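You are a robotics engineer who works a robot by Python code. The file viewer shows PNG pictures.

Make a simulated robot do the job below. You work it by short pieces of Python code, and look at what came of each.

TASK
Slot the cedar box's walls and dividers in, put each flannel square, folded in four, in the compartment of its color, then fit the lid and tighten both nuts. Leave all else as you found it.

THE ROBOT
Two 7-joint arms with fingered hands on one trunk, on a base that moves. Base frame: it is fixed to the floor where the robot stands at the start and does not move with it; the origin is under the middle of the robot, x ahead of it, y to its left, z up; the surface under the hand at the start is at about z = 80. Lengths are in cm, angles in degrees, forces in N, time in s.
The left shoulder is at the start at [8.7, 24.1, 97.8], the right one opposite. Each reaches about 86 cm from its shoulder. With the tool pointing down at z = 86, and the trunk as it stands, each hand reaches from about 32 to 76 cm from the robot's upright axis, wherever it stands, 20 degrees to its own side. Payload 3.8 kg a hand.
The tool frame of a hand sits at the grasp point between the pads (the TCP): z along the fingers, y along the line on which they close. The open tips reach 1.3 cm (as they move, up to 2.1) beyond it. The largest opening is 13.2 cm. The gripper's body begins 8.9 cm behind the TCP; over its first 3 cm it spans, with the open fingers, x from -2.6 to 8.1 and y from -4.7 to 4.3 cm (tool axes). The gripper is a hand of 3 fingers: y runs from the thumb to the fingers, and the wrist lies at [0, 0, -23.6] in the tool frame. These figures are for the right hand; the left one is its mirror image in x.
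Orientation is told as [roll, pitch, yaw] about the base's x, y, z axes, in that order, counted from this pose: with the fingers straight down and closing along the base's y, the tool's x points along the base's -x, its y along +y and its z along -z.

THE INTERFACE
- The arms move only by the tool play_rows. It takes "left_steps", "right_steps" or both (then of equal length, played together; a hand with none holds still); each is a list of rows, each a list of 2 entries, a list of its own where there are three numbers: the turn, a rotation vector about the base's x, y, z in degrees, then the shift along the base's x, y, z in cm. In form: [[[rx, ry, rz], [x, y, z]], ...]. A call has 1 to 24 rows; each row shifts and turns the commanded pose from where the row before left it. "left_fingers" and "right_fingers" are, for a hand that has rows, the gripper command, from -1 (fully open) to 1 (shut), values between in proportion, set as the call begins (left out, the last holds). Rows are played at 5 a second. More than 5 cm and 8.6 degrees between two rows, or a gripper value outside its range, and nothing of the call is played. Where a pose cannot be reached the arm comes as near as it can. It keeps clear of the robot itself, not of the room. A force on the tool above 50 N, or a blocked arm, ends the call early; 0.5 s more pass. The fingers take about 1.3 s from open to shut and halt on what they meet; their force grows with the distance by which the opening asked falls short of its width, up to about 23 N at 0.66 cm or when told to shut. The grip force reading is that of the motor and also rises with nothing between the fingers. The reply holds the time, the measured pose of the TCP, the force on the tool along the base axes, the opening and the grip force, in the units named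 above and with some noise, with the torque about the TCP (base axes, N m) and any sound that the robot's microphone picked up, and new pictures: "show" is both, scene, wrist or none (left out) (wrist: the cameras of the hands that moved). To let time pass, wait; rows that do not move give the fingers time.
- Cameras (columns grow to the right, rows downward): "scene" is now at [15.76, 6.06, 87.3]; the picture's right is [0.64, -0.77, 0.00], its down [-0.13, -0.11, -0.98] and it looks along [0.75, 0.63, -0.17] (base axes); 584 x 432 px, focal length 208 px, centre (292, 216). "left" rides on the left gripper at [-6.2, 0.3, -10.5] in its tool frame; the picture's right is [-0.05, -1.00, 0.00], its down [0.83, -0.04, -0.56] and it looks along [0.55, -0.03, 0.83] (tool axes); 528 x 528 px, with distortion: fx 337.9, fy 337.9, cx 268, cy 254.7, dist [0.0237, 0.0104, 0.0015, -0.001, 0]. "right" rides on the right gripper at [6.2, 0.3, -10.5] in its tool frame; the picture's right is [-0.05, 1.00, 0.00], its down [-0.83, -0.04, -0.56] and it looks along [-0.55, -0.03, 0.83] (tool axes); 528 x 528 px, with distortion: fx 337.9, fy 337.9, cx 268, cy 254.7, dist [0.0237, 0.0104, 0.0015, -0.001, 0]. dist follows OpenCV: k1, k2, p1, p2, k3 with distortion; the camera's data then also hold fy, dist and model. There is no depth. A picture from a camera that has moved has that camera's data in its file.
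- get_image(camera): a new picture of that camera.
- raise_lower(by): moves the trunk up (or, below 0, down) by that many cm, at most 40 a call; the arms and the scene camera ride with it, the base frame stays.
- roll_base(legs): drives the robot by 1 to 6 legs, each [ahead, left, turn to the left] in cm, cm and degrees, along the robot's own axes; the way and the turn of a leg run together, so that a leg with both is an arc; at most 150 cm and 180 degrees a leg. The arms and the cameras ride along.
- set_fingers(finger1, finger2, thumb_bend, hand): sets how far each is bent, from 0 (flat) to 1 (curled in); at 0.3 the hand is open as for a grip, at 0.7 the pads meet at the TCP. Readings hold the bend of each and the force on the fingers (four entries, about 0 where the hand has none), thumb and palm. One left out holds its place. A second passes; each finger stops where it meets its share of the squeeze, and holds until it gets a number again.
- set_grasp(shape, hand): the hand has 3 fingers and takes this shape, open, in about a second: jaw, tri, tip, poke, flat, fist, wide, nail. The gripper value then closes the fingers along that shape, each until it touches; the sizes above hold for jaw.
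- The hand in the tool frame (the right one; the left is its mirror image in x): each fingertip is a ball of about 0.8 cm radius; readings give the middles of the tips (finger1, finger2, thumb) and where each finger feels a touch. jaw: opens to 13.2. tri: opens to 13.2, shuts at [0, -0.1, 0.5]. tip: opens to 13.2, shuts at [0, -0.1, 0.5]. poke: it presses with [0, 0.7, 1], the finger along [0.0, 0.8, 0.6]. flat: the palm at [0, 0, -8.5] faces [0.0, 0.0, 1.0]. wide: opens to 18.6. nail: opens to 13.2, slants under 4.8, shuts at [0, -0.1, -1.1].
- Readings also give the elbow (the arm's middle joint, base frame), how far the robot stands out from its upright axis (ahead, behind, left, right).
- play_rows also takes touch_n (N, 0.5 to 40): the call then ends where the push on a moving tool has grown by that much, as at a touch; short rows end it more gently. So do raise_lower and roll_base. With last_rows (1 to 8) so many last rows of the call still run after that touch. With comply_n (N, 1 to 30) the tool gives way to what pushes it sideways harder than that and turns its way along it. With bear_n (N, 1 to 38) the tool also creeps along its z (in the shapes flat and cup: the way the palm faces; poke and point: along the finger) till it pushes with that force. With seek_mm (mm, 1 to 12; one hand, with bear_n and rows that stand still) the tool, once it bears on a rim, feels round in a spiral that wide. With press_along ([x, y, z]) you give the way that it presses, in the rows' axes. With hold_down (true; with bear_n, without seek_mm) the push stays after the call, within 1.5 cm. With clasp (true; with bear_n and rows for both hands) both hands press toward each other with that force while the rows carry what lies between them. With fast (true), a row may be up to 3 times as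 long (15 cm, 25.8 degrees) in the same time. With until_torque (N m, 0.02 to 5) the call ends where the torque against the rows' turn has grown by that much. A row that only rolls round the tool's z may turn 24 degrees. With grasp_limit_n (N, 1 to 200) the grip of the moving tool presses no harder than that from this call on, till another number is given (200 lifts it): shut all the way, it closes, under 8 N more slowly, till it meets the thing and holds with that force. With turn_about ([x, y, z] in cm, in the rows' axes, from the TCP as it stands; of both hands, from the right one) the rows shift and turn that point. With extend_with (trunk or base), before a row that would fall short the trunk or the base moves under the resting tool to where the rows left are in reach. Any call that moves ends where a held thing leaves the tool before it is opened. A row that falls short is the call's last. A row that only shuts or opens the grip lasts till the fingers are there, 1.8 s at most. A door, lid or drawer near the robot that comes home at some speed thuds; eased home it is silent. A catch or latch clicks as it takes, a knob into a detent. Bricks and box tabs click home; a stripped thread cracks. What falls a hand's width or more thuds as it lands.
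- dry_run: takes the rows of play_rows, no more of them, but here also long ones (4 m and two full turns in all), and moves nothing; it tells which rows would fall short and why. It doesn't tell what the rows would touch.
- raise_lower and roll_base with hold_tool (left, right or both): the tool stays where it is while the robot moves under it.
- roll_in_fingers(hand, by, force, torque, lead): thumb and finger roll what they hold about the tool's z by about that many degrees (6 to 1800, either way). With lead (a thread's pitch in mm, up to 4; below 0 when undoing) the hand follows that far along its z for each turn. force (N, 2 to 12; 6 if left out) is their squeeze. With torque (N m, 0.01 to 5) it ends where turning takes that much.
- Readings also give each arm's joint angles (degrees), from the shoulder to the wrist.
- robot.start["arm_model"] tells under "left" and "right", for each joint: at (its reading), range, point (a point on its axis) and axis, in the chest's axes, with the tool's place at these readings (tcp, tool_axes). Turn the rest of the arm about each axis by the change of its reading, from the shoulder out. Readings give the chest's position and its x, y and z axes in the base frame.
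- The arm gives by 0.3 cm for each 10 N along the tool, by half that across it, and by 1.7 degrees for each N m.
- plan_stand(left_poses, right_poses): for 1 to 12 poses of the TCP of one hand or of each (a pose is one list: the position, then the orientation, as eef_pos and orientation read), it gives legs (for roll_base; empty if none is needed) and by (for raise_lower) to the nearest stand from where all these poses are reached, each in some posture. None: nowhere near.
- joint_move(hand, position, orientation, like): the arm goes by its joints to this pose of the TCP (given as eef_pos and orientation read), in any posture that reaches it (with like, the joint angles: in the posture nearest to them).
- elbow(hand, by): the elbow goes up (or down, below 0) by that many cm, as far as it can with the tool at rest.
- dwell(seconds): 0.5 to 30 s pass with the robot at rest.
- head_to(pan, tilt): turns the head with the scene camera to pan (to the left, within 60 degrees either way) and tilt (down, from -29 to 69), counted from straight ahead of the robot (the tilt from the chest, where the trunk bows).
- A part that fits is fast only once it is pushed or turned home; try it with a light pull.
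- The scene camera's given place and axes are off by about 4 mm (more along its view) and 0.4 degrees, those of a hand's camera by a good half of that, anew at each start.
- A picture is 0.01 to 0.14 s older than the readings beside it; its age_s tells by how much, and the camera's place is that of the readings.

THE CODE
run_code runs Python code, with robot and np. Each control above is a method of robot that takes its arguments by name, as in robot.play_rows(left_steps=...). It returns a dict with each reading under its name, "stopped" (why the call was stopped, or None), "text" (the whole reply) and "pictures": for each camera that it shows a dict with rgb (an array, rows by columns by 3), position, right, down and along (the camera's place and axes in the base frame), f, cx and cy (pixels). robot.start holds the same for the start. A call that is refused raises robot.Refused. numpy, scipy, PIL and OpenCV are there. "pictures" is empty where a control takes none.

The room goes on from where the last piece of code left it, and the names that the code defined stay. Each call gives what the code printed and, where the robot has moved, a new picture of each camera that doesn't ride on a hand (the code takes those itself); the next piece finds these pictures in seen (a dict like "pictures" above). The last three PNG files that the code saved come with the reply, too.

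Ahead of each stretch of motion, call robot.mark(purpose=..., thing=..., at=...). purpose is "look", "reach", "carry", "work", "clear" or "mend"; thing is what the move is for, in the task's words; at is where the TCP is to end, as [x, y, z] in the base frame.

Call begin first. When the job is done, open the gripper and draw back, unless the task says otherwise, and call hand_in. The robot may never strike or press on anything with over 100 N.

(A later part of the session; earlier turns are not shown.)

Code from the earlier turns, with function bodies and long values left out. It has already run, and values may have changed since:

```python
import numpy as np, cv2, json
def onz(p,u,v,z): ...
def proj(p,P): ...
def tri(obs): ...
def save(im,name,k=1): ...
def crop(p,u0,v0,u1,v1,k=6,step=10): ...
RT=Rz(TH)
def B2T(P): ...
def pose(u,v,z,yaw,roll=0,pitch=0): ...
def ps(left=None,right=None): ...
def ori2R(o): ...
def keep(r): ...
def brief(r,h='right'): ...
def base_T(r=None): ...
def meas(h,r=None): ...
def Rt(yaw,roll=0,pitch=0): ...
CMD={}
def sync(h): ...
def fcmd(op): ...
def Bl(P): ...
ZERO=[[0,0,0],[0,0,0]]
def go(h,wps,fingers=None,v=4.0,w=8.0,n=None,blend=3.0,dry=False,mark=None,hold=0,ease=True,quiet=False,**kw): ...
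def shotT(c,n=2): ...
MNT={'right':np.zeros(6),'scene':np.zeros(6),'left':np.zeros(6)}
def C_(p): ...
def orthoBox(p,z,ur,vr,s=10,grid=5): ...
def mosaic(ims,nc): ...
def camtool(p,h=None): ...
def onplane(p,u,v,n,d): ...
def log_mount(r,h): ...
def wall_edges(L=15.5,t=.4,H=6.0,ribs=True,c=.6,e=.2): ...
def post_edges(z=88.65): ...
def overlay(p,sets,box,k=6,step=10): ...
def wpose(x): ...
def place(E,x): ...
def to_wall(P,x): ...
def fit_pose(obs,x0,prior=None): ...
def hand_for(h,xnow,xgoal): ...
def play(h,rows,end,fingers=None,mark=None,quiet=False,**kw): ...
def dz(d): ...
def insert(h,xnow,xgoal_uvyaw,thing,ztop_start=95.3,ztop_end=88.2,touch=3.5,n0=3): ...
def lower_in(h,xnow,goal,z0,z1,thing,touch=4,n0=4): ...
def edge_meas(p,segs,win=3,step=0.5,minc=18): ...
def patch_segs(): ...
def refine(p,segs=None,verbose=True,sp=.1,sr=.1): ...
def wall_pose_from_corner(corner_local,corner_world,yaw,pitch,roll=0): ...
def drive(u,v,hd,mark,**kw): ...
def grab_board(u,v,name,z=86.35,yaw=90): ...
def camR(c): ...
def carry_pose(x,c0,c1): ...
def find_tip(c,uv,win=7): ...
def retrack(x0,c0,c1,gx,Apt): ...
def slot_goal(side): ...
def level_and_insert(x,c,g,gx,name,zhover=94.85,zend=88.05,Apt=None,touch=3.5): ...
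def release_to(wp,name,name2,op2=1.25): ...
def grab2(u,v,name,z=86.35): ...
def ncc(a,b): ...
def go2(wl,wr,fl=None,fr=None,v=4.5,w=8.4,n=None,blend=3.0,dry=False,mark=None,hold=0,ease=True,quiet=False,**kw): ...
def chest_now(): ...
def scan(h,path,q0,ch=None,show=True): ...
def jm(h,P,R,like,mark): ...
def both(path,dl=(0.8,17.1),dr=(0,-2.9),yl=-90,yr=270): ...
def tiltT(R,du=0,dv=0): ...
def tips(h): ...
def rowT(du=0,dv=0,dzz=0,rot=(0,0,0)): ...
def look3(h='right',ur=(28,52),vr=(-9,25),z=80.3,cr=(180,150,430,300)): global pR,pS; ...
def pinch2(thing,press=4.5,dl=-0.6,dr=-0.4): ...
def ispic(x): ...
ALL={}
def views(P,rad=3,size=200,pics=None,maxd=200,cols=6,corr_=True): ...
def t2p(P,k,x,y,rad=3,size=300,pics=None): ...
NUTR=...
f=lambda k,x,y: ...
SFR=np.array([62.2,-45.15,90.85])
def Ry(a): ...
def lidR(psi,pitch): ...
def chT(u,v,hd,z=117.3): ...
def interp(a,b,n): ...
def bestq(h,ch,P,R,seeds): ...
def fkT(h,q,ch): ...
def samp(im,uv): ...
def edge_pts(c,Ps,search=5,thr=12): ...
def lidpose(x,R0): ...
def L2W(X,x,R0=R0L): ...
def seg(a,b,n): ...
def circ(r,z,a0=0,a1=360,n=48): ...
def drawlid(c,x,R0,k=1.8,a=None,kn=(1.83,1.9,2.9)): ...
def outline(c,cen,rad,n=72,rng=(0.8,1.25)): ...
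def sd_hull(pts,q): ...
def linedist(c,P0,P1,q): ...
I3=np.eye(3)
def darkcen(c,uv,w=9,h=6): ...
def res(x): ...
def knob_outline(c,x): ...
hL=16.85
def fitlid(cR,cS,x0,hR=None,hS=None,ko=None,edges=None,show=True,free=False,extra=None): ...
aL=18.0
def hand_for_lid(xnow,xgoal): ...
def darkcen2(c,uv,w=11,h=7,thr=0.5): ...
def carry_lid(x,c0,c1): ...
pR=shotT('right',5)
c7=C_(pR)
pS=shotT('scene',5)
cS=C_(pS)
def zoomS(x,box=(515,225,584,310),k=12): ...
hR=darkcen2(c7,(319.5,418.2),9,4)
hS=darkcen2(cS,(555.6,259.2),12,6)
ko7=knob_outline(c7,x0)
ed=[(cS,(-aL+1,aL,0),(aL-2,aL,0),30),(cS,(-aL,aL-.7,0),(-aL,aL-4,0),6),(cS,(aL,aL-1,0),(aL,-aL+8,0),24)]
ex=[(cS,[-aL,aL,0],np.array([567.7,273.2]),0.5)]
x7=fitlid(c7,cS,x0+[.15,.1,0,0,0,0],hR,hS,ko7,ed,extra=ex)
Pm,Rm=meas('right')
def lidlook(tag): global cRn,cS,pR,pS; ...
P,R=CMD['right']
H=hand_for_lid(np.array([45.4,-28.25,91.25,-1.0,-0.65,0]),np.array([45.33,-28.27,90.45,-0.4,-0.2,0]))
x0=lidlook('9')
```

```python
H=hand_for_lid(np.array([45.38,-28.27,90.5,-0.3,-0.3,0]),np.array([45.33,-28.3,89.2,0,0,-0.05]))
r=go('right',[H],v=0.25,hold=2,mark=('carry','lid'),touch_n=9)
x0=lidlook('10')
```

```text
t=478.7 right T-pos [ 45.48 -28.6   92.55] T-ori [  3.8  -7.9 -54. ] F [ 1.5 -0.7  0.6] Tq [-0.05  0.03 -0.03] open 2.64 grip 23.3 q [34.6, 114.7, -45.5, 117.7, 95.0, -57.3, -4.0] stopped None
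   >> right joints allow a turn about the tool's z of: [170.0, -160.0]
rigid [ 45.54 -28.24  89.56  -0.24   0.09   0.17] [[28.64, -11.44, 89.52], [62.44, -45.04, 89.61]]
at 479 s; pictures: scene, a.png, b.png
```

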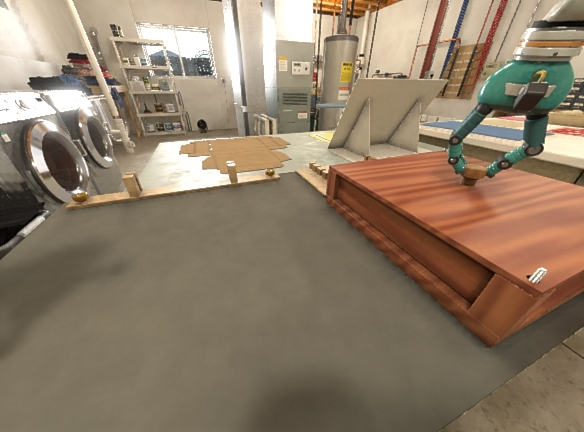

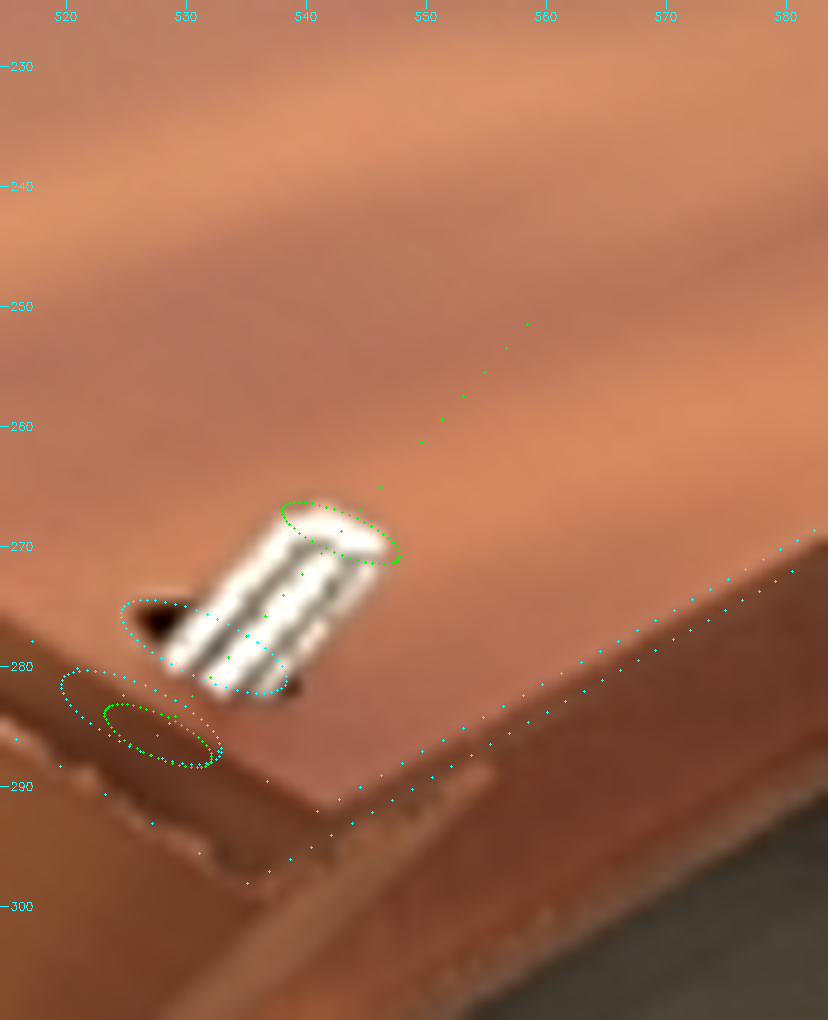

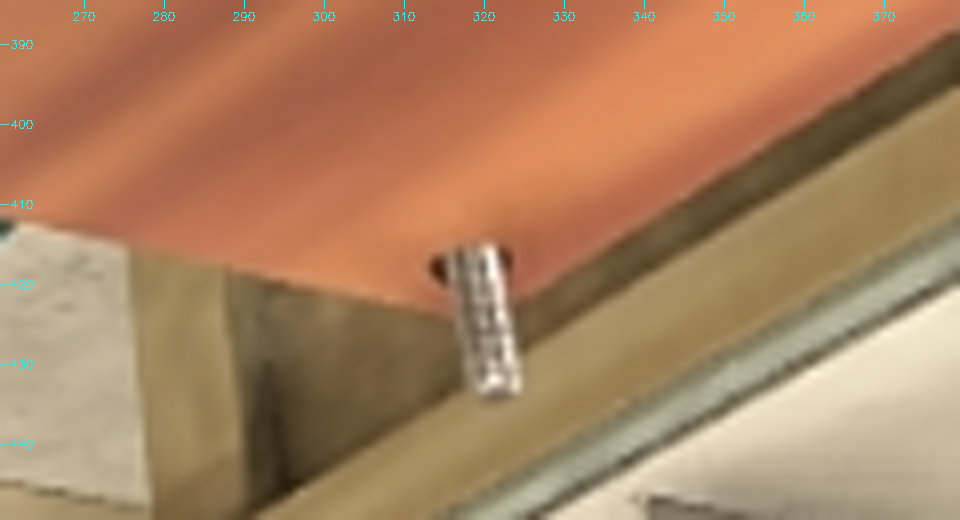

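```python
print([l for l in robot.start['text'].split('\n') if 'stands' in l or 'robot x' in l])
st={}
for k,p in ALL.items():
    r_=p['r']; b=base_T(r_); st.setdefault((tuple(b[0].round(0)),round(b[1])),[]).append(k)
for k,v in st.items(): print(k,v[:3],ALL[v[0]]['r']['stands out'])
P=(83.4,43.3,83.0)
for k,x,y in [('R2',168,138),('NL1',512,143),('NS1',735,157),('S2',1023,157),('SD1',443,462),('L46',212,734)]: print(k,onz(*t2p(P,k,x,y),82.75).round(2))
print(ps(right=[pose(83.3,-2.3,81.8,180),pose(62.2,-45.15,92,180)]))
print(ps(left=[pose(83.2,43.5,81.8,0),pose(28.5,-11.45,92,0)]))
print(ps(left=[pose(83.2,43.5,81.8,0)],right=[pose(83.3,-2.3,81.8,180)]))
```

```text
['robot x, y, heading: [-0.26, 0.21, -0.1]', 'stands out: [42.1, 29.1, 52.1, 41.4]']
((np.float64(5.0), np.float64(10.0)), 0) ['S2', 'R2', 'S3'] [42.1, 28.0, 48.3, 41.4]
((np.float64(9.0), np.float64(8.0)), 2) ['R15', 'S15', 'R16'] [65.9, 28.0, 48.3, 46.7]
((np.float64(10.0), np.float64(10.0)), 36) ['R26', 'R27', 'R28'] [42.1, 28.0, 48.3, 75.8]
((np.float64(4.0), np.float64(10.0)), -1) ['S42', 'R43', 'L43'] [49.2, 28.0, 48.3, 52.6]
((np.float64(10.0), np.float64(17.0)), 9) ['NL1', 'NR1', 'NS1'] [59.0, 28.0, 33.8, 45.8]
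((np.float64(4.0), np.float64(16.0)), 8) ['NR2', 'RD1', 'SD1'] [49.9, 28.0, 49.5, 62.6]
R2 [83.38 43.69 82.75]
NL1 [82.41 43.31 82.75]
NS1 [83.64 43.71 82.75]
S2 [83.45 43.93 82.75]
SD1 [83.51 43.55 82.75]
L46 [82.35 43.09 82.75]
legs: [[7.5, -7.5, 0.0], [0.0, 0.0, 30.0]]
by: -10.0
legs: [[7.5, -7.5, 0.0], [0.0, 0.0, -30.0]]
by: -10.0
legs: [[60.0, 45.0, 0.0], [0.0, 0.0, -15.0]]
by: -10.0
at 479 s; pictures: scene
```

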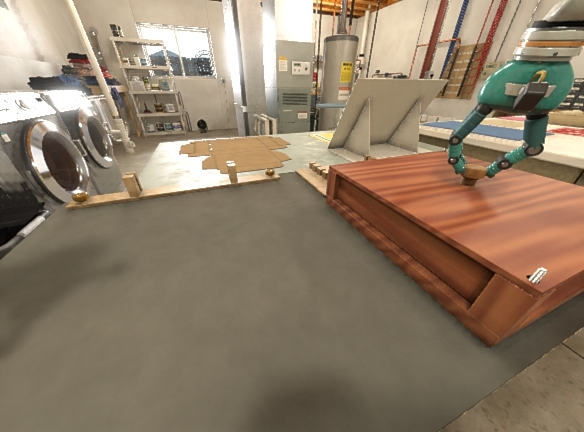

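```python
P,R=CMD['right']
robot.mark(purpose='clear',thing='lid',at=Bl(P))
r=keep(robot.play_rows(right_steps=[ZERO]*3,right_fingers=fcmd(5.2))); brief(r,'right')
r=go('right',[(P+[0,0,3.0],R),(np.array([46.5,-27.0,98.5]),Rt(315))],v=2.2,mark=('clear','lid'))
pR=shotT('right',3); ALL['LR11']=pR; pS=shotT('scene',3); ALL['LS11']=pS
save(pR['rgb'],'a.png',1.5); save(crop(pS,300,120,584,360,4),'b.png',1)
```

```text
t=480.7 right T-pos [ 45.44 -28.58  92.57] T-ori [  4.   -7.9 -54. ] F [0.3 0.3 0.4] Tq [ 0.04 -0.01  0.03] open 5.17 grip 0.1 q [34.5, 114.8, -45.6, 117.7, 95.2, -57.1, -4.2] stopped None
   >> right joints allow a turn about the tool's z of: [170.0, -160.0]
t=481.8 right T-pos [ 46.6  -27.19  98.39] T-ori [ -0.1  -0.3 -45. ] F [0.8 1.  0.4] Tq [ 0.03  0.02 -0.02] open 5.17 grip 0.1 q [41.1, 109.6, -37.7, 108.7, 105.9, -77.8, -19.2] stopped None
   >> right joints allow a turn about the tool's z of: [190.0, -150.0]
at 482 s; pictures: scene, a.png, b.png
```

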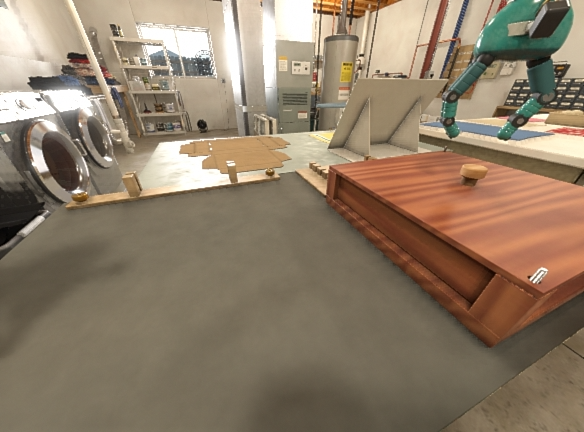

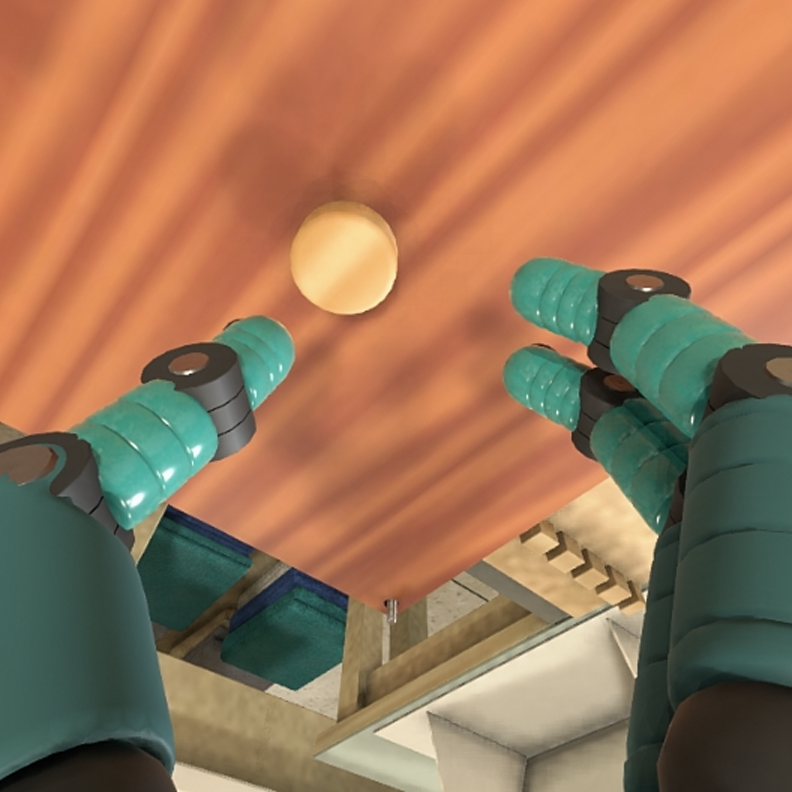

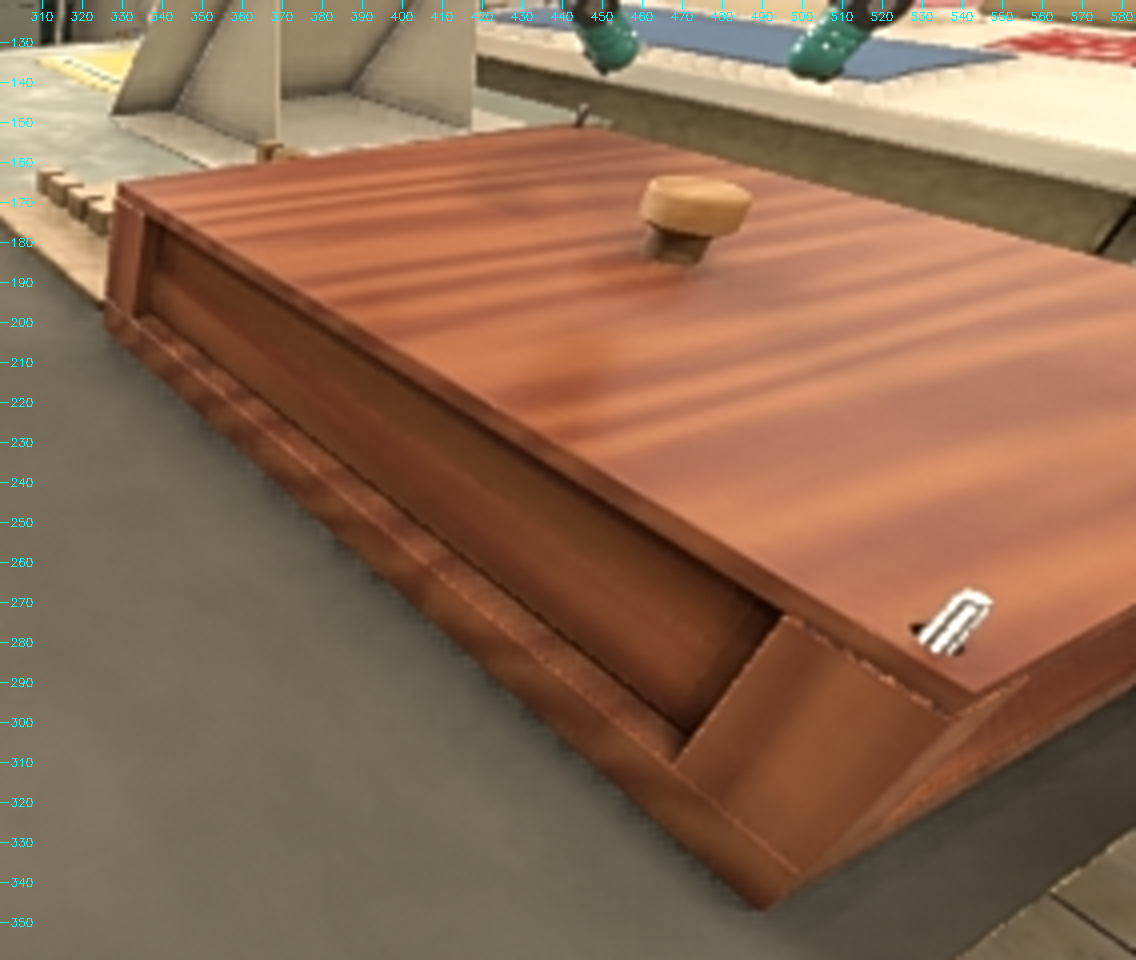

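```python
r=drive(9.7,10.4,36,('reach','nut'))
brief(r,'right'); brief(r,'left')
wps=[(np.array([78,-4.5,94.]),Rt(350)),(np.array([83.0,-2.3,88.]),Rt(360))]
d=go('right',wps+[(np.array([83.3,-2.3,82.8]),Rt(360))],dry=True)
```

```text
leg [2.78, -7.12, 27.9] -> (array([10.05, 10.88]), 36.0, 117.48) None
t=483.7 right T-pos [67.13 -7.69 98.28] T-ori [  0.3  -0.1 -16.9] F [-1.   1.  -0.2] Tq [ 0.   -0.04  0.02] open 5.17 grip 0.0 q [41.0, 109.8, -37.8, 108.6, 106.3, -77.4, -19.4] stopped None
t=483.7 left T-pos [34.8  50.27 90.91] T-ori [ -0.1  -0.2 -58.1] F [0.4 0.1 0.3] Tq [0.01 0.   0.01] open 3.02 grip 0.2 q [98.6, 61.8, -92.9, 109.4, -85.2, 71.0, -117.8] stopped None
8 rows
every row is in reach
right fingertips at the last pose, as now bent (base frame): [[74.4, 34.8, 82.3], [76.7, 35.7, 82.3], [78.4, 29.0, 82.4]]
at 484 s; pictures: scene
```

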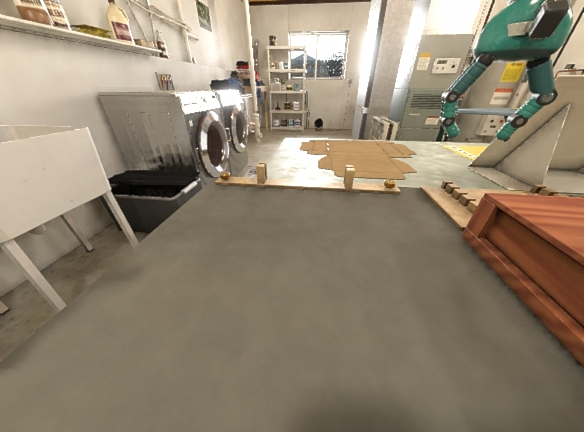

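```python
robot.mark(purpose='reach',thing='nut',at=Bl([83.3,-2.3,87.5]))
r=keep(robot.set_grasp(shape='tip',hand='right')); print(r['right_fingertips'],r['right_opening'])
wps=[(np.array([79,-3.8,93.5]),Rt(354)),(np.array([83.3,-2.3,87.5]),Rt(360))]
r=go('right',wps,fingers=fcmd(4.2),v=3.0,hold=1,mark=('reach','nut')); print(r['right_fingertips'],r['right_bend'])
pR=shotT('right',3); ALL['NR3']=pR; cn=C_(pR)
save(pR['rgb'],'a.png',1.8); print(proj(cn,NUTR))
```

```text
[[1.15, 7.29, 0.53], [-1.17, 7.3, 0.66], [0.01, -7.42, 0.46]] 13.12
t=486.9 right T-pos [83.24 -2.24 87.52] T-ori [-0.   0.2  0.1] F [ 0.4 -0.6  0.4] Tq [ 0.03 -0.03 -0.02] open 4.2 grip 0.1 q [59.4, 69.7, -44.1, 57.4, 81.3, -87.6, -55.7] stopped None
   >> right joints allow a turn about the tool's z of: [230.0, -110.0]
[[1.25, 2.85, 0.55], [-1.21, 2.9, 0.54], [0.04, -3.04, 0.38]] [0.58, 0.58, 0.57]
[264.24269945 180.32554994]
at 487 s; pictures: scene, a.png
```

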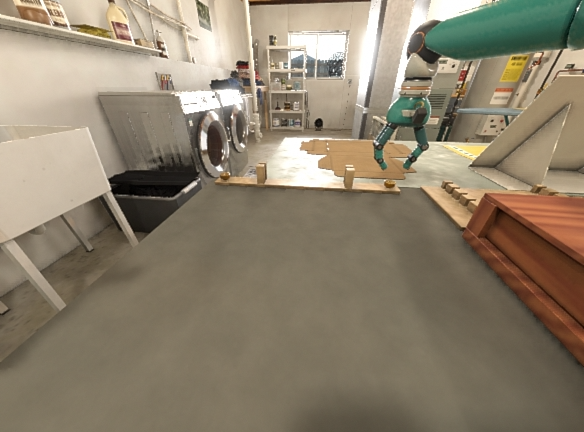

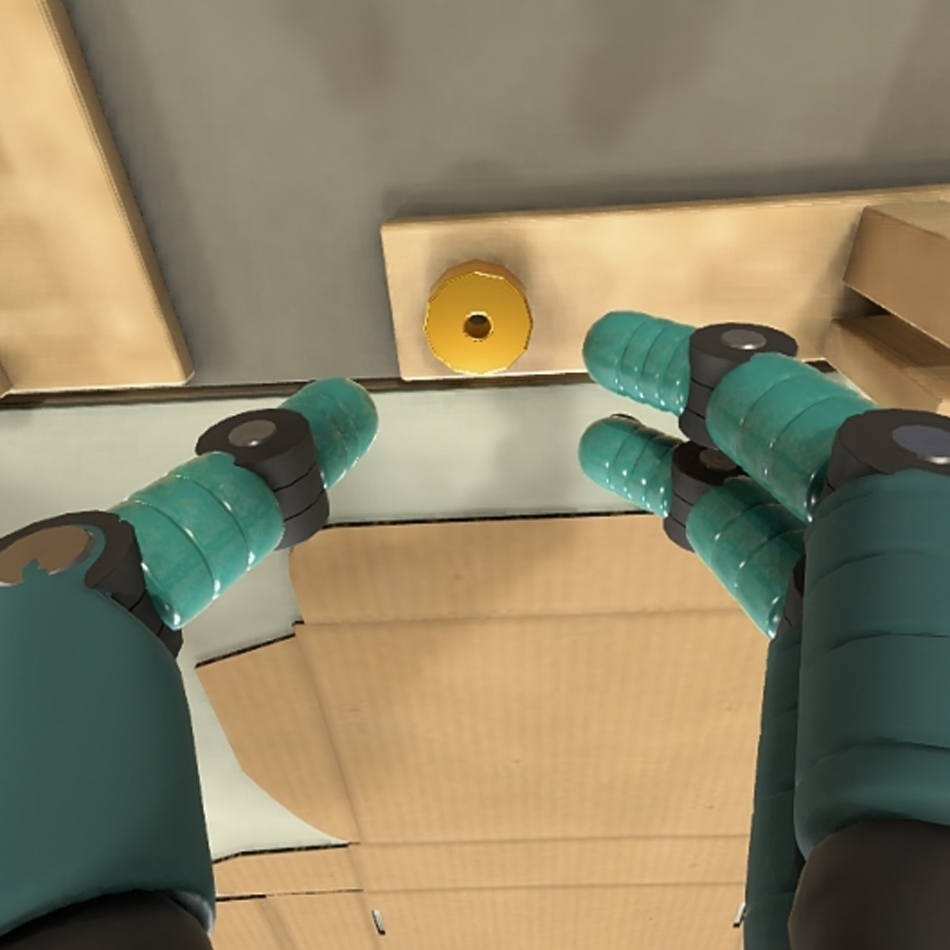

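```python
save(crop(pR,225,135,305,215,11),'a.png',1)
print(onz(cn,265.2,180.3,82.73), np.linalg.norm(onz(cn,235.2,179,82.73)-onz(cn,295.5,179,82.73)))
P=(83.4,-2.0,83.0)
print(tri([(cn,265.2,180.3)]+[t2p(P,k,x,y) for k,x,y in [('NR2',439,129),('R36',756,117),('R37',1055,121),('R31',152,428),('R26',459,428),('R20',757,432)]]))
im=crop(ALL['R31'],220,385,270,435,16)
c=C_(ALL['R31'])
for X in (circ(1.42,0),circ(1.42,-1.1),circ(0.75,-1.55)):
    for u in proj(c,X+NUTR): cv2.circle(im,(int((u[0]-220+.5)*16),int((u[1]-385+.5)*16)),2,(0,255,255),-1)
save(im,'b.png',1)
```

```text
[83.29213589 -2.26006166 82.73      ] 2.829157810640537
(array([83.28795878, -2.229298  , 82.66074932]), [array([ 0.7, -0.7]), array([-0.5, -0.5]), array([-0.3,  1.9]), array([-0.1,  1. ]), array([ 0.8, -0.4]), array([-0.5, -0.4]), array([ 0.1, -1.2])])
at 487 s; pictures: a.png, b.png
```

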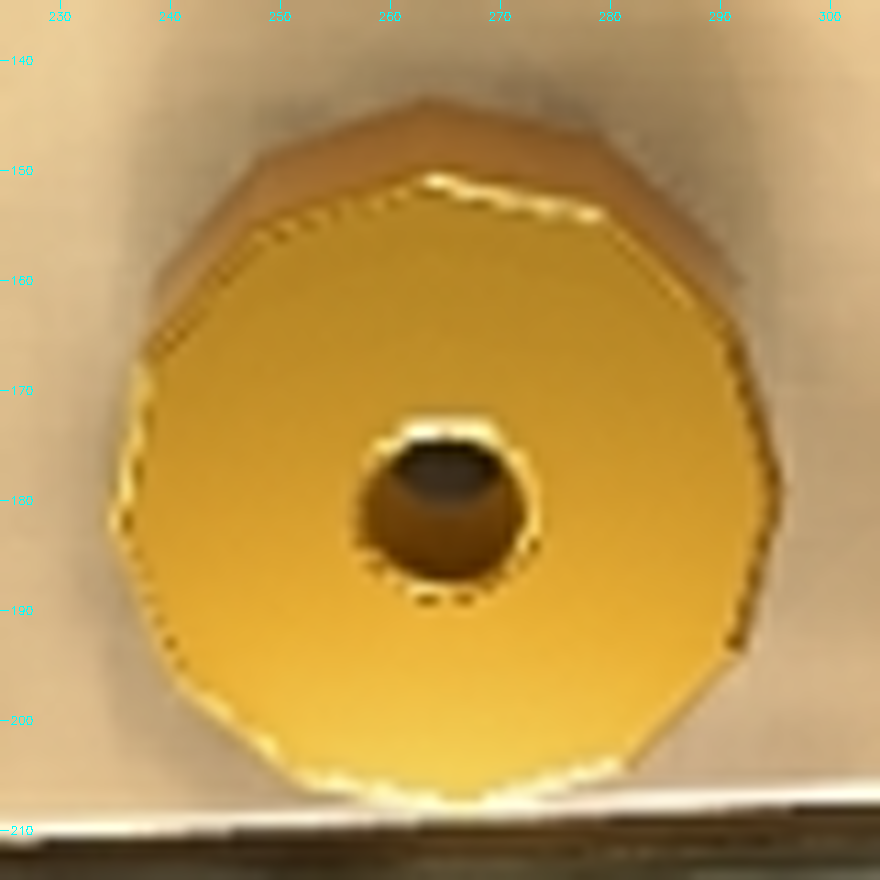

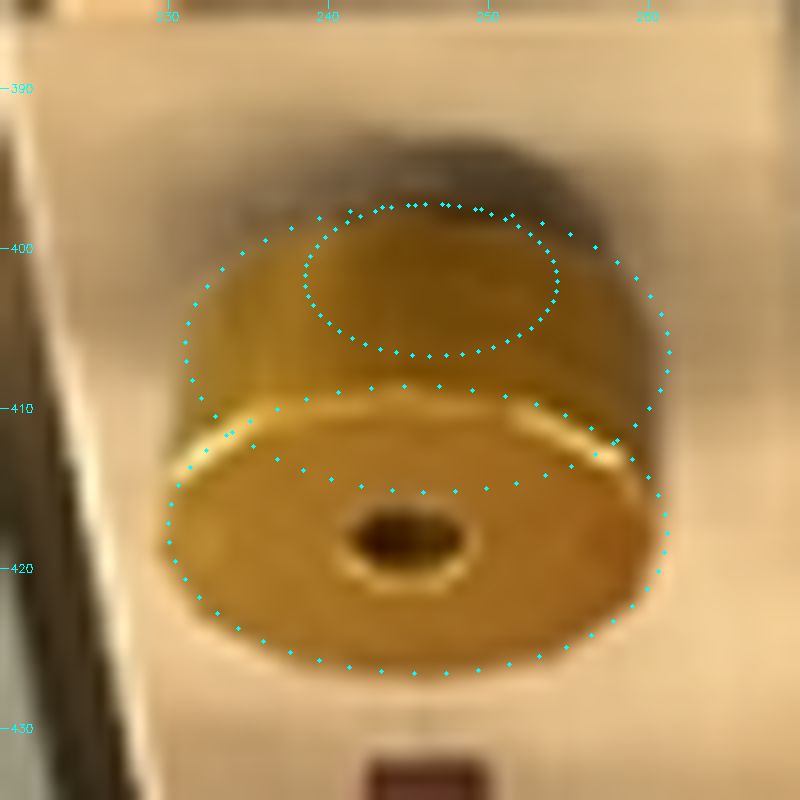

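```python
def camtool(p):
    # camera in the tool frame: nominal place, axes as read, mount correction applied
    h=p['cam']; r_=p['r']; R_=RT.T@ori2R(r_[h+'_orientation']); q=dict(p)
    q['position']=np.array([6.2 if h=='right' else -6.2,0.3,-10.5])
    if h not in AXT: AXT[h]={k:R_.T@p[k] for k in ('right','down','along')}
    q.update(AXT[h]); return C_(q)
AXT={}
for h in ('right','left'):
    L=[p for p in ALL.values() if p['cam']==h]
    AXT[h]={k:np.median([(RT.T@ori2R(p['r'][h+'_orientation'])).T@p[k] for p in L],axis=0) for k in ('right','down','along')}
    print(h,{k:v.round(4) for k,v in AXT[h].items()},np.median([(RT.T@ori2R(p['r'][h+'_orientation'])).T@(p['position']-B2T(p['r'][h+'_eef_pos'])) for p in L],axis=0).round(2),MNT[h])
ct_=camtool(pR); X=onplane(ct_,265.2,180.3,(0,0,1),87.5-82.7); print('nut in tool',X.round(2))
P,R=CMD['right']; tgt=P+R@np.array([X[0],X[1]-0.05,0]); tgt[2]=82.8; print(tgt)
r=go('right',[(tgt,R)],v=1.5,mark=('reach','nut'),touch_n=5)
r=keep(robot.play_rows(right_steps=[ZERO]*6,right_fingers=1.0,grasp_limit_n=10)); brief(r,'right'); print(r['right_finger forces'],r['right_fingertips'])
pR=shotT('right',3); ALL['NR4']=pR
save(crop(pR,170,150,370,310,5),'a.png',1)
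```

```text
right {'right': array([-0.0522,  0.9986, -0.0002]), 'down': array([-0.8305, -0.0434, -0.5552]), 'along': array([-0.5544, -0.0291,  0.8317])} [  6.22   0.32 -10.41] [-0.01328917  0.11793693  0.18669889  0.08605268  0.17450574  0.13899171]
left {'right': array([-0.0518, -0.9987,  0.0001]), 'down': array([ 0.8308, -0.0431, -0.5547]), 'along': array([ 0.5541, -0.0289,  0.832 ])} [ -6.36   0.32 -10.52] [0. 0. 0. 0. 0. 0.]
nut in tool [ 0.02 -0.02  4.8 ]
[83.27827233 -2.37414665 82.8       ]
t=489.2 right T-pos [83.26 -2.42 82.93] T-ori [ 0.   0.1 -0. ] F [0.5 0.4 0.1] Tq [-0.04 -0.    0.02] open 4.23 grip 0.0 q [56.5, 66.4, -44.4, 54.3, 79.8, -83.0, -57.1] stopped None
   >> right joints allow a turn about the tool's z of: [230.0, -110.0]
t=491.8 right T-pos [83.26 -2.46 82.91] T-ori [ 0.   0.1 -0. ] F [ 0.6 -0.9 -0.1] Tq [-0.03 -0.01  0.02] open 2.16 grip 9.4 q [56.4, 66.4, -44.4, 54.3, 79.8, -83.0, -57.1] stopped None
   >> right joints allow a turn about the tool's z of: [230.0, -110.0]
[3.5, 4.0, 0.0, 0.1, 9.3, 0.0] [[1.19, 1.93, 0.44], [-1.14, 1.77, 0.39], [0.08, -1.91, 0.38]]
at 492 s; pictures: scene, a.png
```

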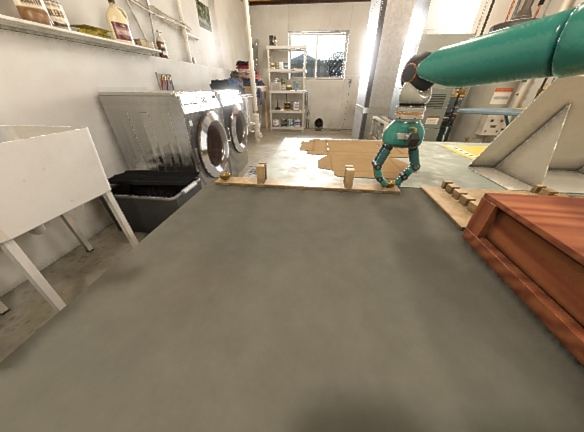

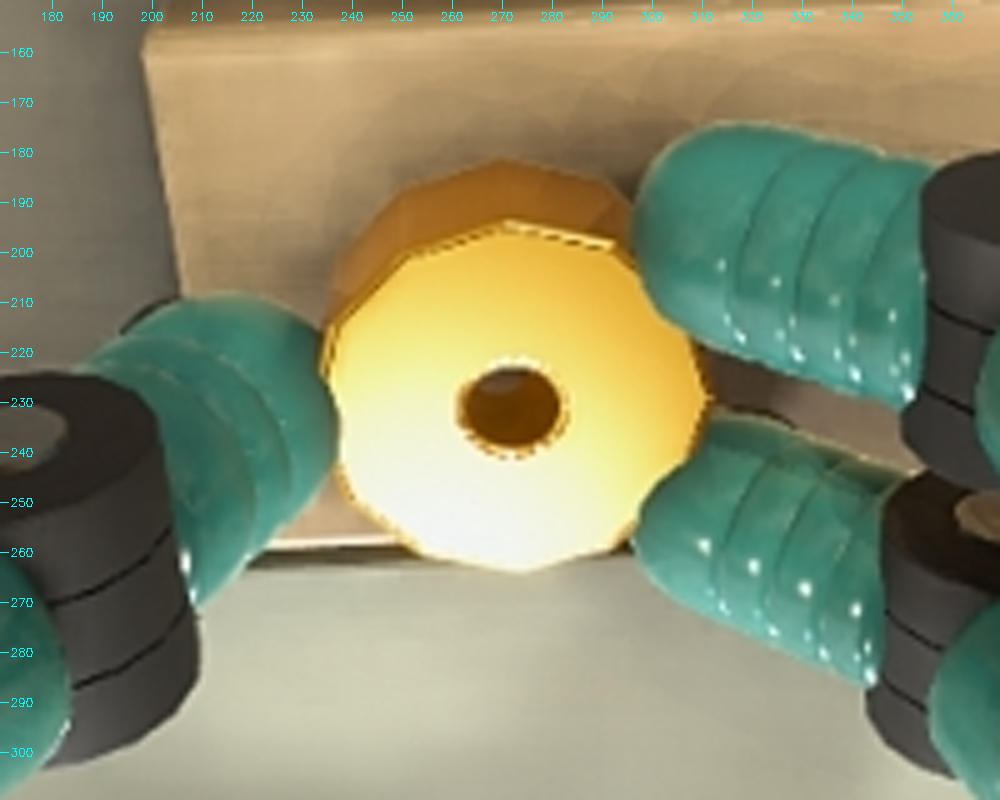

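```python
P,R=CMD['right']
wps=[(P+[0,0,5.0],R),(np.array([74,-22,96.]),R),(np.array([62.2,-45.3,96.0]),R)]
d=go('right',wps+[(np.array([62.2,-45.3,91.]),R)],v=3.5,dry=True)
if 'every row is in reach' in d['text']:
    r=go('right',wps,v=3.5,hold=2,mark=('carry','nut')); print(r['right_finger forces'],r['right_fingertips'])
    pR=shotT('right',4); ALL['NR5']=pR; cn=C_(pR)
    save(crop(pR,170,130,370,310,5),'a.png',1); print(proj(cn,SFR))
```

```text
18 rows
every row is in reach
right fingertips at the last pose, as now bent (base frame): [[73.5, -14.5, 90.5], [75.7, -13.6, 90.5], [76.2, -17.4, 90.6]]
t=495.7 right T-pos [ 62.33 -45.28  96.17] T-ori [-0.   0.1  0.1] F [ 0.9  0.  -1.2] Tq [0.   0.01 0.03] open 2.14 grip 9.5 q [44.7, 129.6, -97.8, 76.5, 148.1, -57.6, -116.9] stopped None
   >> right joints allow a turn about the tool's z of: [290.0, -60.0]
[3.9, 4.8, 0.1, 0.0, 8.4, 0.0] [[1.19, 1.93, 0.44], [-1.14, 1.77, 0.39], [0.08, -1.91, 0.38]]
[268.15353348 171.99416484]
at 496 s; pictures: scene, a.png
```

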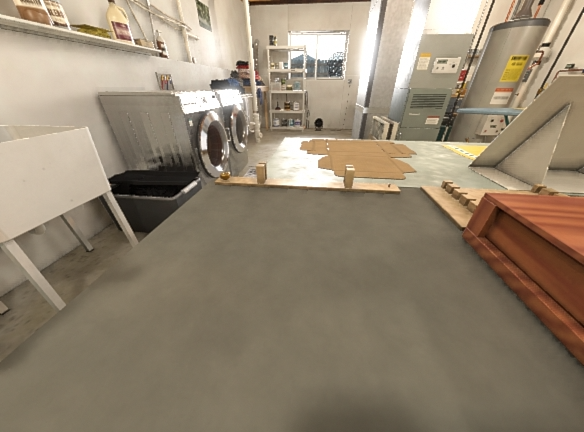

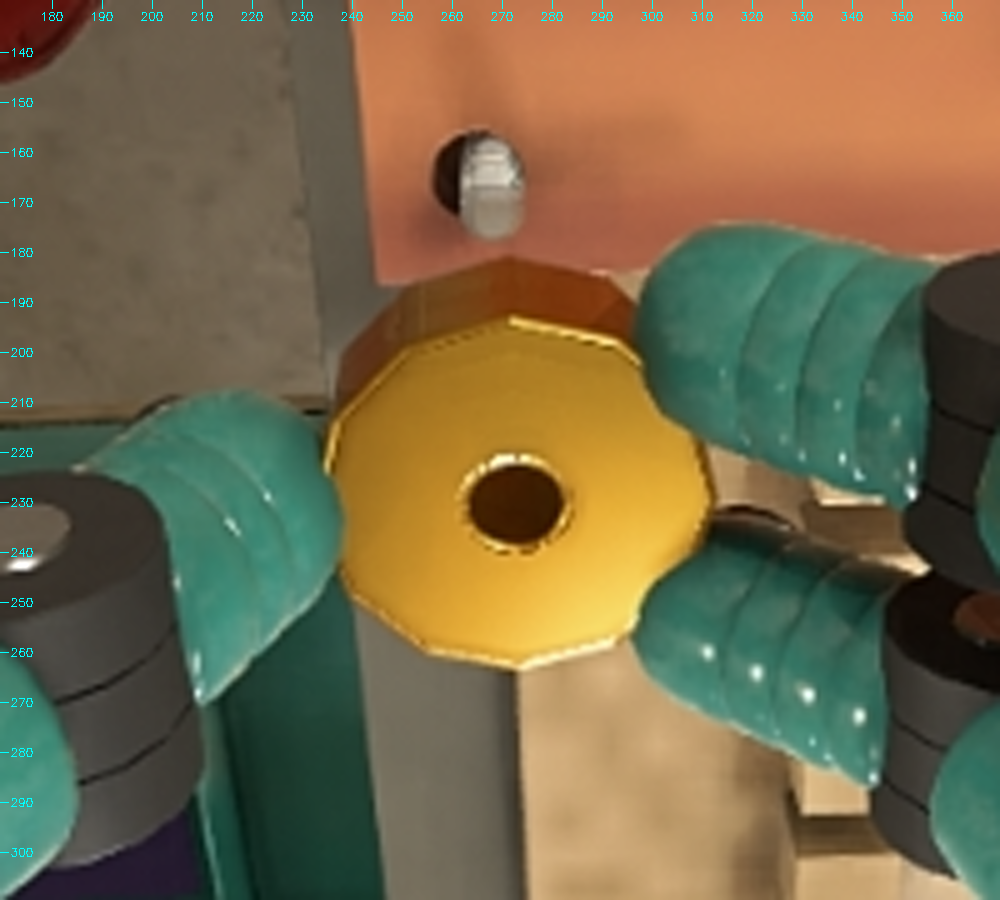

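```python
ct_=camtool(pR)
save(crop(pR,225,150,320,270,9),'a.png',1)
for zz in (0.1,0.2,0.3): print('nut hole',onplane(ct_,272.6,230.1,(0,0,1),zz).round(2),'width',np.linalg.norm(onplane(ct_,234.6,224,(0,0,1),zz)-onplane(ct_,312.3,229,(0,0,1),zz)).round(2))
for zz in (5.15,5.25,5.35): print('stud',onplane(ct_,267.9,172.0,(0,0,1),zz).round(2))
print(onz(cn,267.9,172.0,90.85).round(2),onz(cn,265.1,164.2,89.45).round(2), np.round(cn['position'],2), meas('right')[0], CMD['right'][0])
```

```text
nut hole [-0.03  0.25  0.1 ] width 2.78
nut hole [-0.09  0.25  0.2 ] width 2.81
nut hole [-0.15  0.25  0.3 ] width 2.83
stud [0.29 0.12 5.15]
stud [0.26 0.12 5.25]
stud [0.22 0.12 5.35]
[ 62.2  -45.16  90.85] [ 62.28 -45.3   89.45] [ 56.48 -44.93 106.68] [ 62.32840891 -45.28076239  96.17      ] [ 62.2 -45.3  96. ]
at 496 s; pictures: a.png
```

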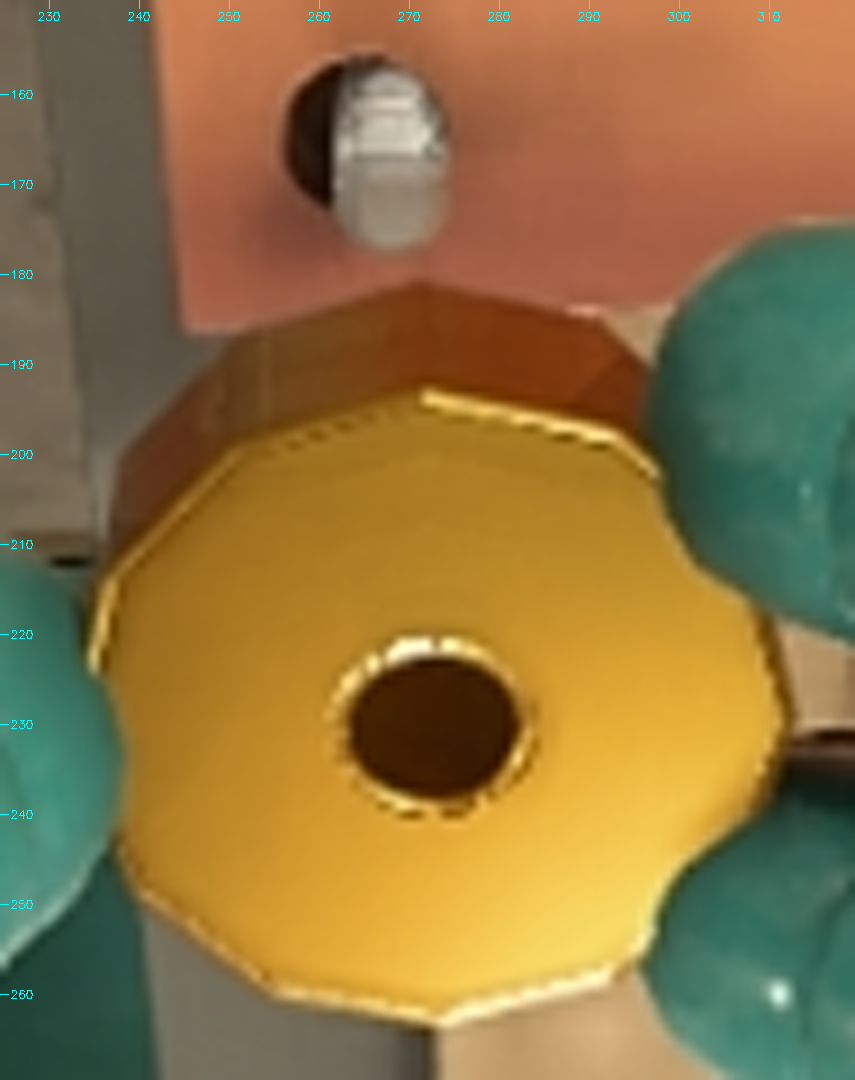

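```python
P,R=CMD['right']; P1=P+[-0.29,-0.13,0]
r=go('right',[(np.r_[P1[:2],94.5],R),(np.r_[P1[:2],93.0],R)],v=0.9,blend=0.5,mark=('carry','nut'))
r=go('right',[(np.r_[P1[:2],92.0],R)],v=0.12,ease=False,mark=('carry','nut'),touch_n=2.5)
print(r['right_finger forces'],r['right_fingertips'])
pR=shotT('right',4); ALL['NR6']=pR; cn=C_(pR)
save(crop(pR,170,130,370,310,5),'a.png',1)
```

```text
t=497.0 right T-pos [ 62.03 -45.28  92.98] T-ori [-0.   0.2  0.1] F [-0.1  0.3 -0.5] Tq [0.02 0.02 0.01] open 2.14 grip 9.4 q [45.4, 126.8, -101.6, 77.2, 149.5, -53.1, -117.8] stopped None
   >> right joints allow a turn about the tool's z of: [290.0, -60.0]
t=499.2 right T-pos [ 62.03 -45.36  92.18] T-ori [ 0.   0.1 -0. ] F [ 0.5 -0.4  1.1] Tq [-0.   -0.03  0.  ] open 2.15 grip 9.8 q [45.7, 125.9, -102.9, 77.1, 150.2, -51.9, -118.4] stopped None
   >> right joints allow a turn about the tool's z of: [290.0, -60.0]
[4.0, 5.2, 0.1, 0.1, 8.5, 0.0] [[1.19, 1.93, 0.44], [-1.14, 1.77, 0.39], [0.08, -1.91, 0.38]]
at 499 s; pictures: scene, a.png
```

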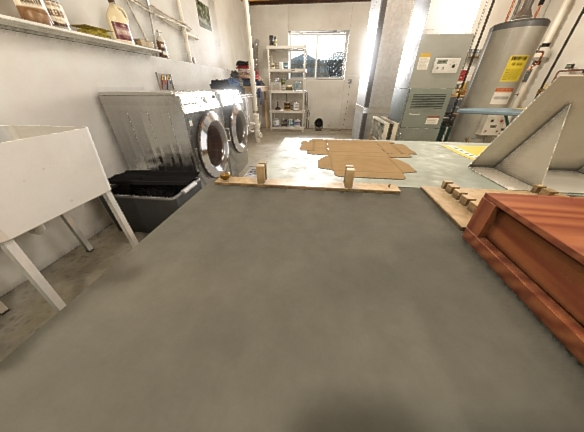

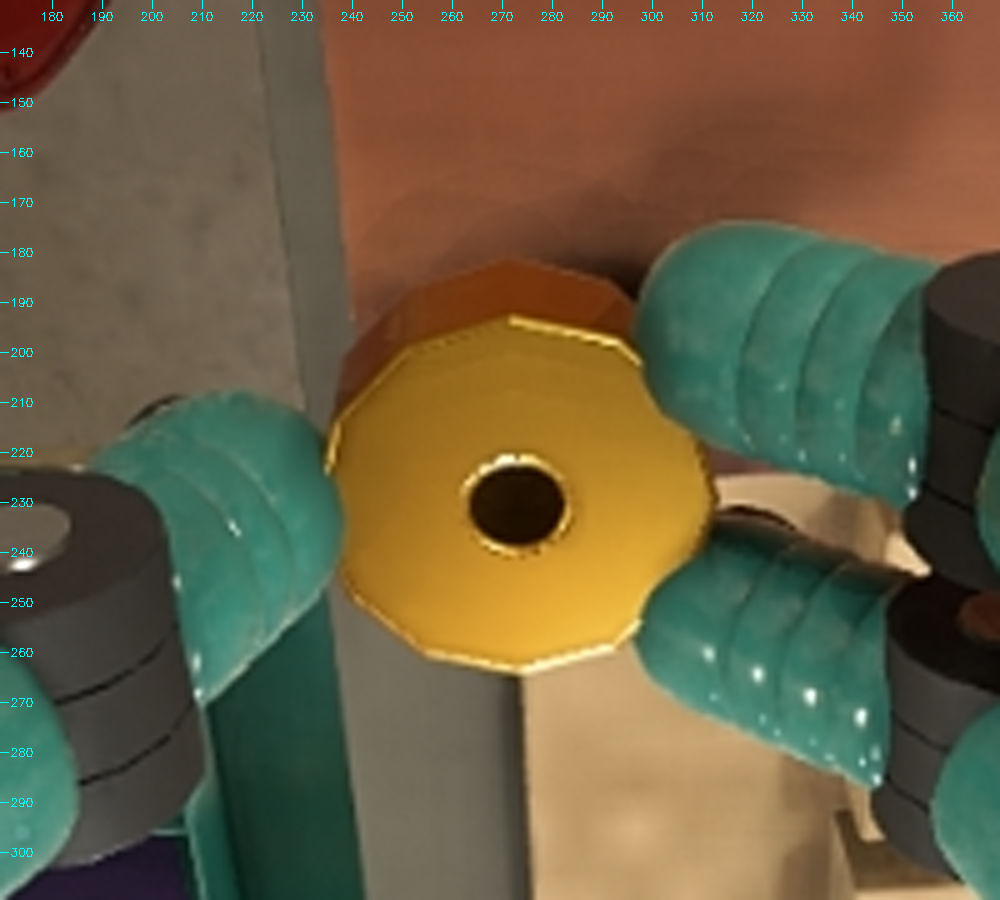

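```python
def edgex(p,row,c0,c1):
    g=p['rgb'][row-1:row+2,c0:c1].astype(float).mean(0); s=g[:,0]-g[:,2]; d=np.abs(s[2:]-s[:-2]); j=np.argmax(d); w=d[max(j-1,0):j+2]
    return c0+1+(np.arange(max(j-1,0),j+2)*w).sum()/w.sum()
def edgey(p,col,r0,r1):
    g=p['rgb'][r0:r1,col-1:col+2].astype(float).mean(1); s=g[:,1]; d=np.abs(s[2:]-s[:-2]); j=np.argmax(d); w=d[max(j-1,0):j+2]
    return r0+1+(np.arange(max(j-1,0),j+2)*w).sum()/w.sum()
p5=ALL['NR5']; p6=ALL['NR6']; ct_=camtool(p6)
z5=96.13-89.45; z6=92.16-89.45
print('before: edge y',[onplane(ct_,edgex(p5,r_,230,255),r_,(0,0,1),z5).round(2) for r_ in (135,160,180)],'far edge x',[onplane(ct_,c_,edgey(p5,c_,178,190),(0,0,1),z5).round(2) for c_ in (249,295)])
print('now: edge y',[onplane(ct_,edgex(p6,r_,225,250),r_,(0,0,1),z6).round(2) for r_ in (135,160,180)],'far edge x',[onplane(ct_,c_,edgey(p6,c_,220,229),(0,0,1),z6).round(2) for c_ in (316,320)])
```

```text
Traceback (most recent call last):
  File "code207", line 9, in <module>
    print('before: edge y',[onplane(ct_,edgex(p5,r_,230,255),r_,(0,0,1),z5).round(2) for r_ in (135,160,180)],'far edge x',[onplane(ct_,c_,edgey(p5,c_,178,190),(0,0,1),z5).round(2) for c_ in (249,295)])
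                                                                                                                                           ~~~~~^^^^^^^^^^^^^^^
  File "code207", line 6, in edgey
    return r0+1+(np.arange(max(j-1,0),j+2)*w).sum()/w.sum()
                 ~~~~~~~~~~~~~~~~~~~~~~~~~^~
ValueError: operands could not be broadcast together with shapes (3,) (2,)
at 499 s; pictures: none, as the robot has not moved
```

```python
print('before: edge y',[onplane(ct_,edgex(p5,r_,230,255),r_,(0,0,1),z5).round(2) for r_ in (135,160,180)],'far edge x',[onplane(ct_,*uv,(0,0,1),z5).round(2) for uv in ((246,186.4),(295,183.6))])
print('now: edge y',[onplane(ct_,edgex(p6,r_,225,250),r_,(0,0,1),z6).round(2) for r_ in (135,160,180)],'far edge x',[onplane(ct_,*uv,(0,0,1),z6).round(2) for uv in ((316,224.6),)])
save(crop(p6,295,205,345,245,16),'a.png',1)
```

```text
before: edge y [array([ 1.69, -1.18,  6.68]), array([ 0.44, -1.19,  6.68]), array([-0.63, -1.2 ,  6.68])] far edge x [array([-1.  , -1.12,  6.68]), array([-0.98,  1.51,  6.68])]
now: edge y [array([ 2.69, -1.05,  2.71]), array([ 1.74, -1.06,  2.71]), array([ 0.91, -1.04,  2.71])] far edge x [array([-1.34,  2.16,  2.71])]
at 499 s; pictures: a.png
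```

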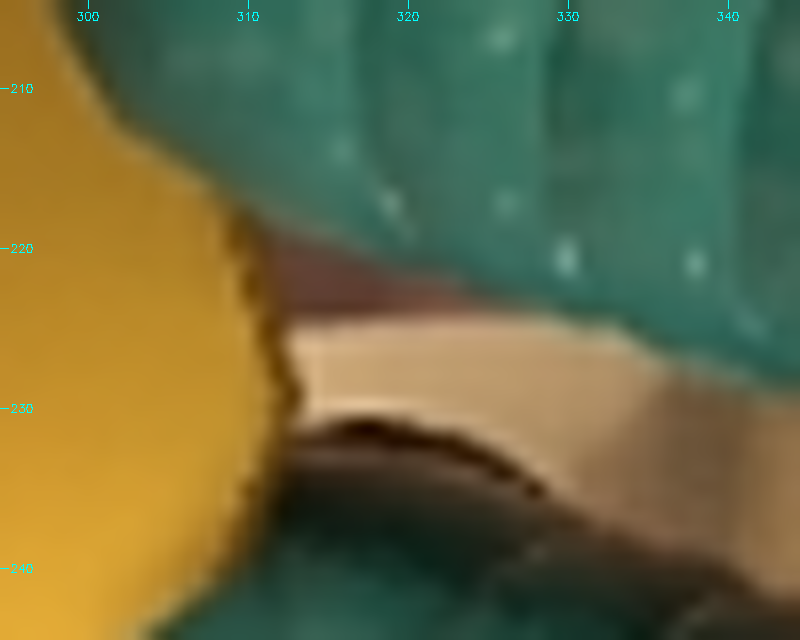

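```python
robot.mark(purpose='work',thing='nut',at=Bl([62.1,-45.2,92.0]))
off=RT@np.array([0.05,0.25,0.0])
rows=[ZERO]*3+[[[0,0,-8.5],[0,0,0]]]*21
r=keep(robot.play_rows(right_steps=rows,bear_n=3,until_torque=0.15,turn_about=[float(a) for a in off])); sync('right'); brief(r,'right')
print(r['right_finger forces'],r['right_fingertips'])
pR=shotT('right',4); ALL['NR7']=pR; cn=C_(pR)
save(crop(pR,170,130,370,310,5),'a.png',1)
save(np.hstack([crop(ALL['R25'],255,465,285,528,14),crop(ALL['R24'],258,440,288,503,14),crop(ALL['R19'],260,455,290,518,14)]),'b.png',1)
```

```text
t=504.4 right T-pos [ 62.03 -44.96  91.5 ] T-ori [   0.2    0.1 -178.7] F [0.8 0.6 1.6] Tq [-0.   -0.03  0.06] open 2.15 grip 10.6 q [19.7, 125.0, -87.0, 78.4, 165.0, -47.8, 52.6] stopped None
   >> right joints allow a turn about the tool's z of: [120.0, -240.0]
[4.5, 4.6, 0.1, 0.0, 9.3, 0.0] [[1.19, 1.93, 0.44], [-1.14, 1.77, 0.39], [0.08, -1.91, 0.38]]
at 504 s; pictures: scene, a.png, b.png
```

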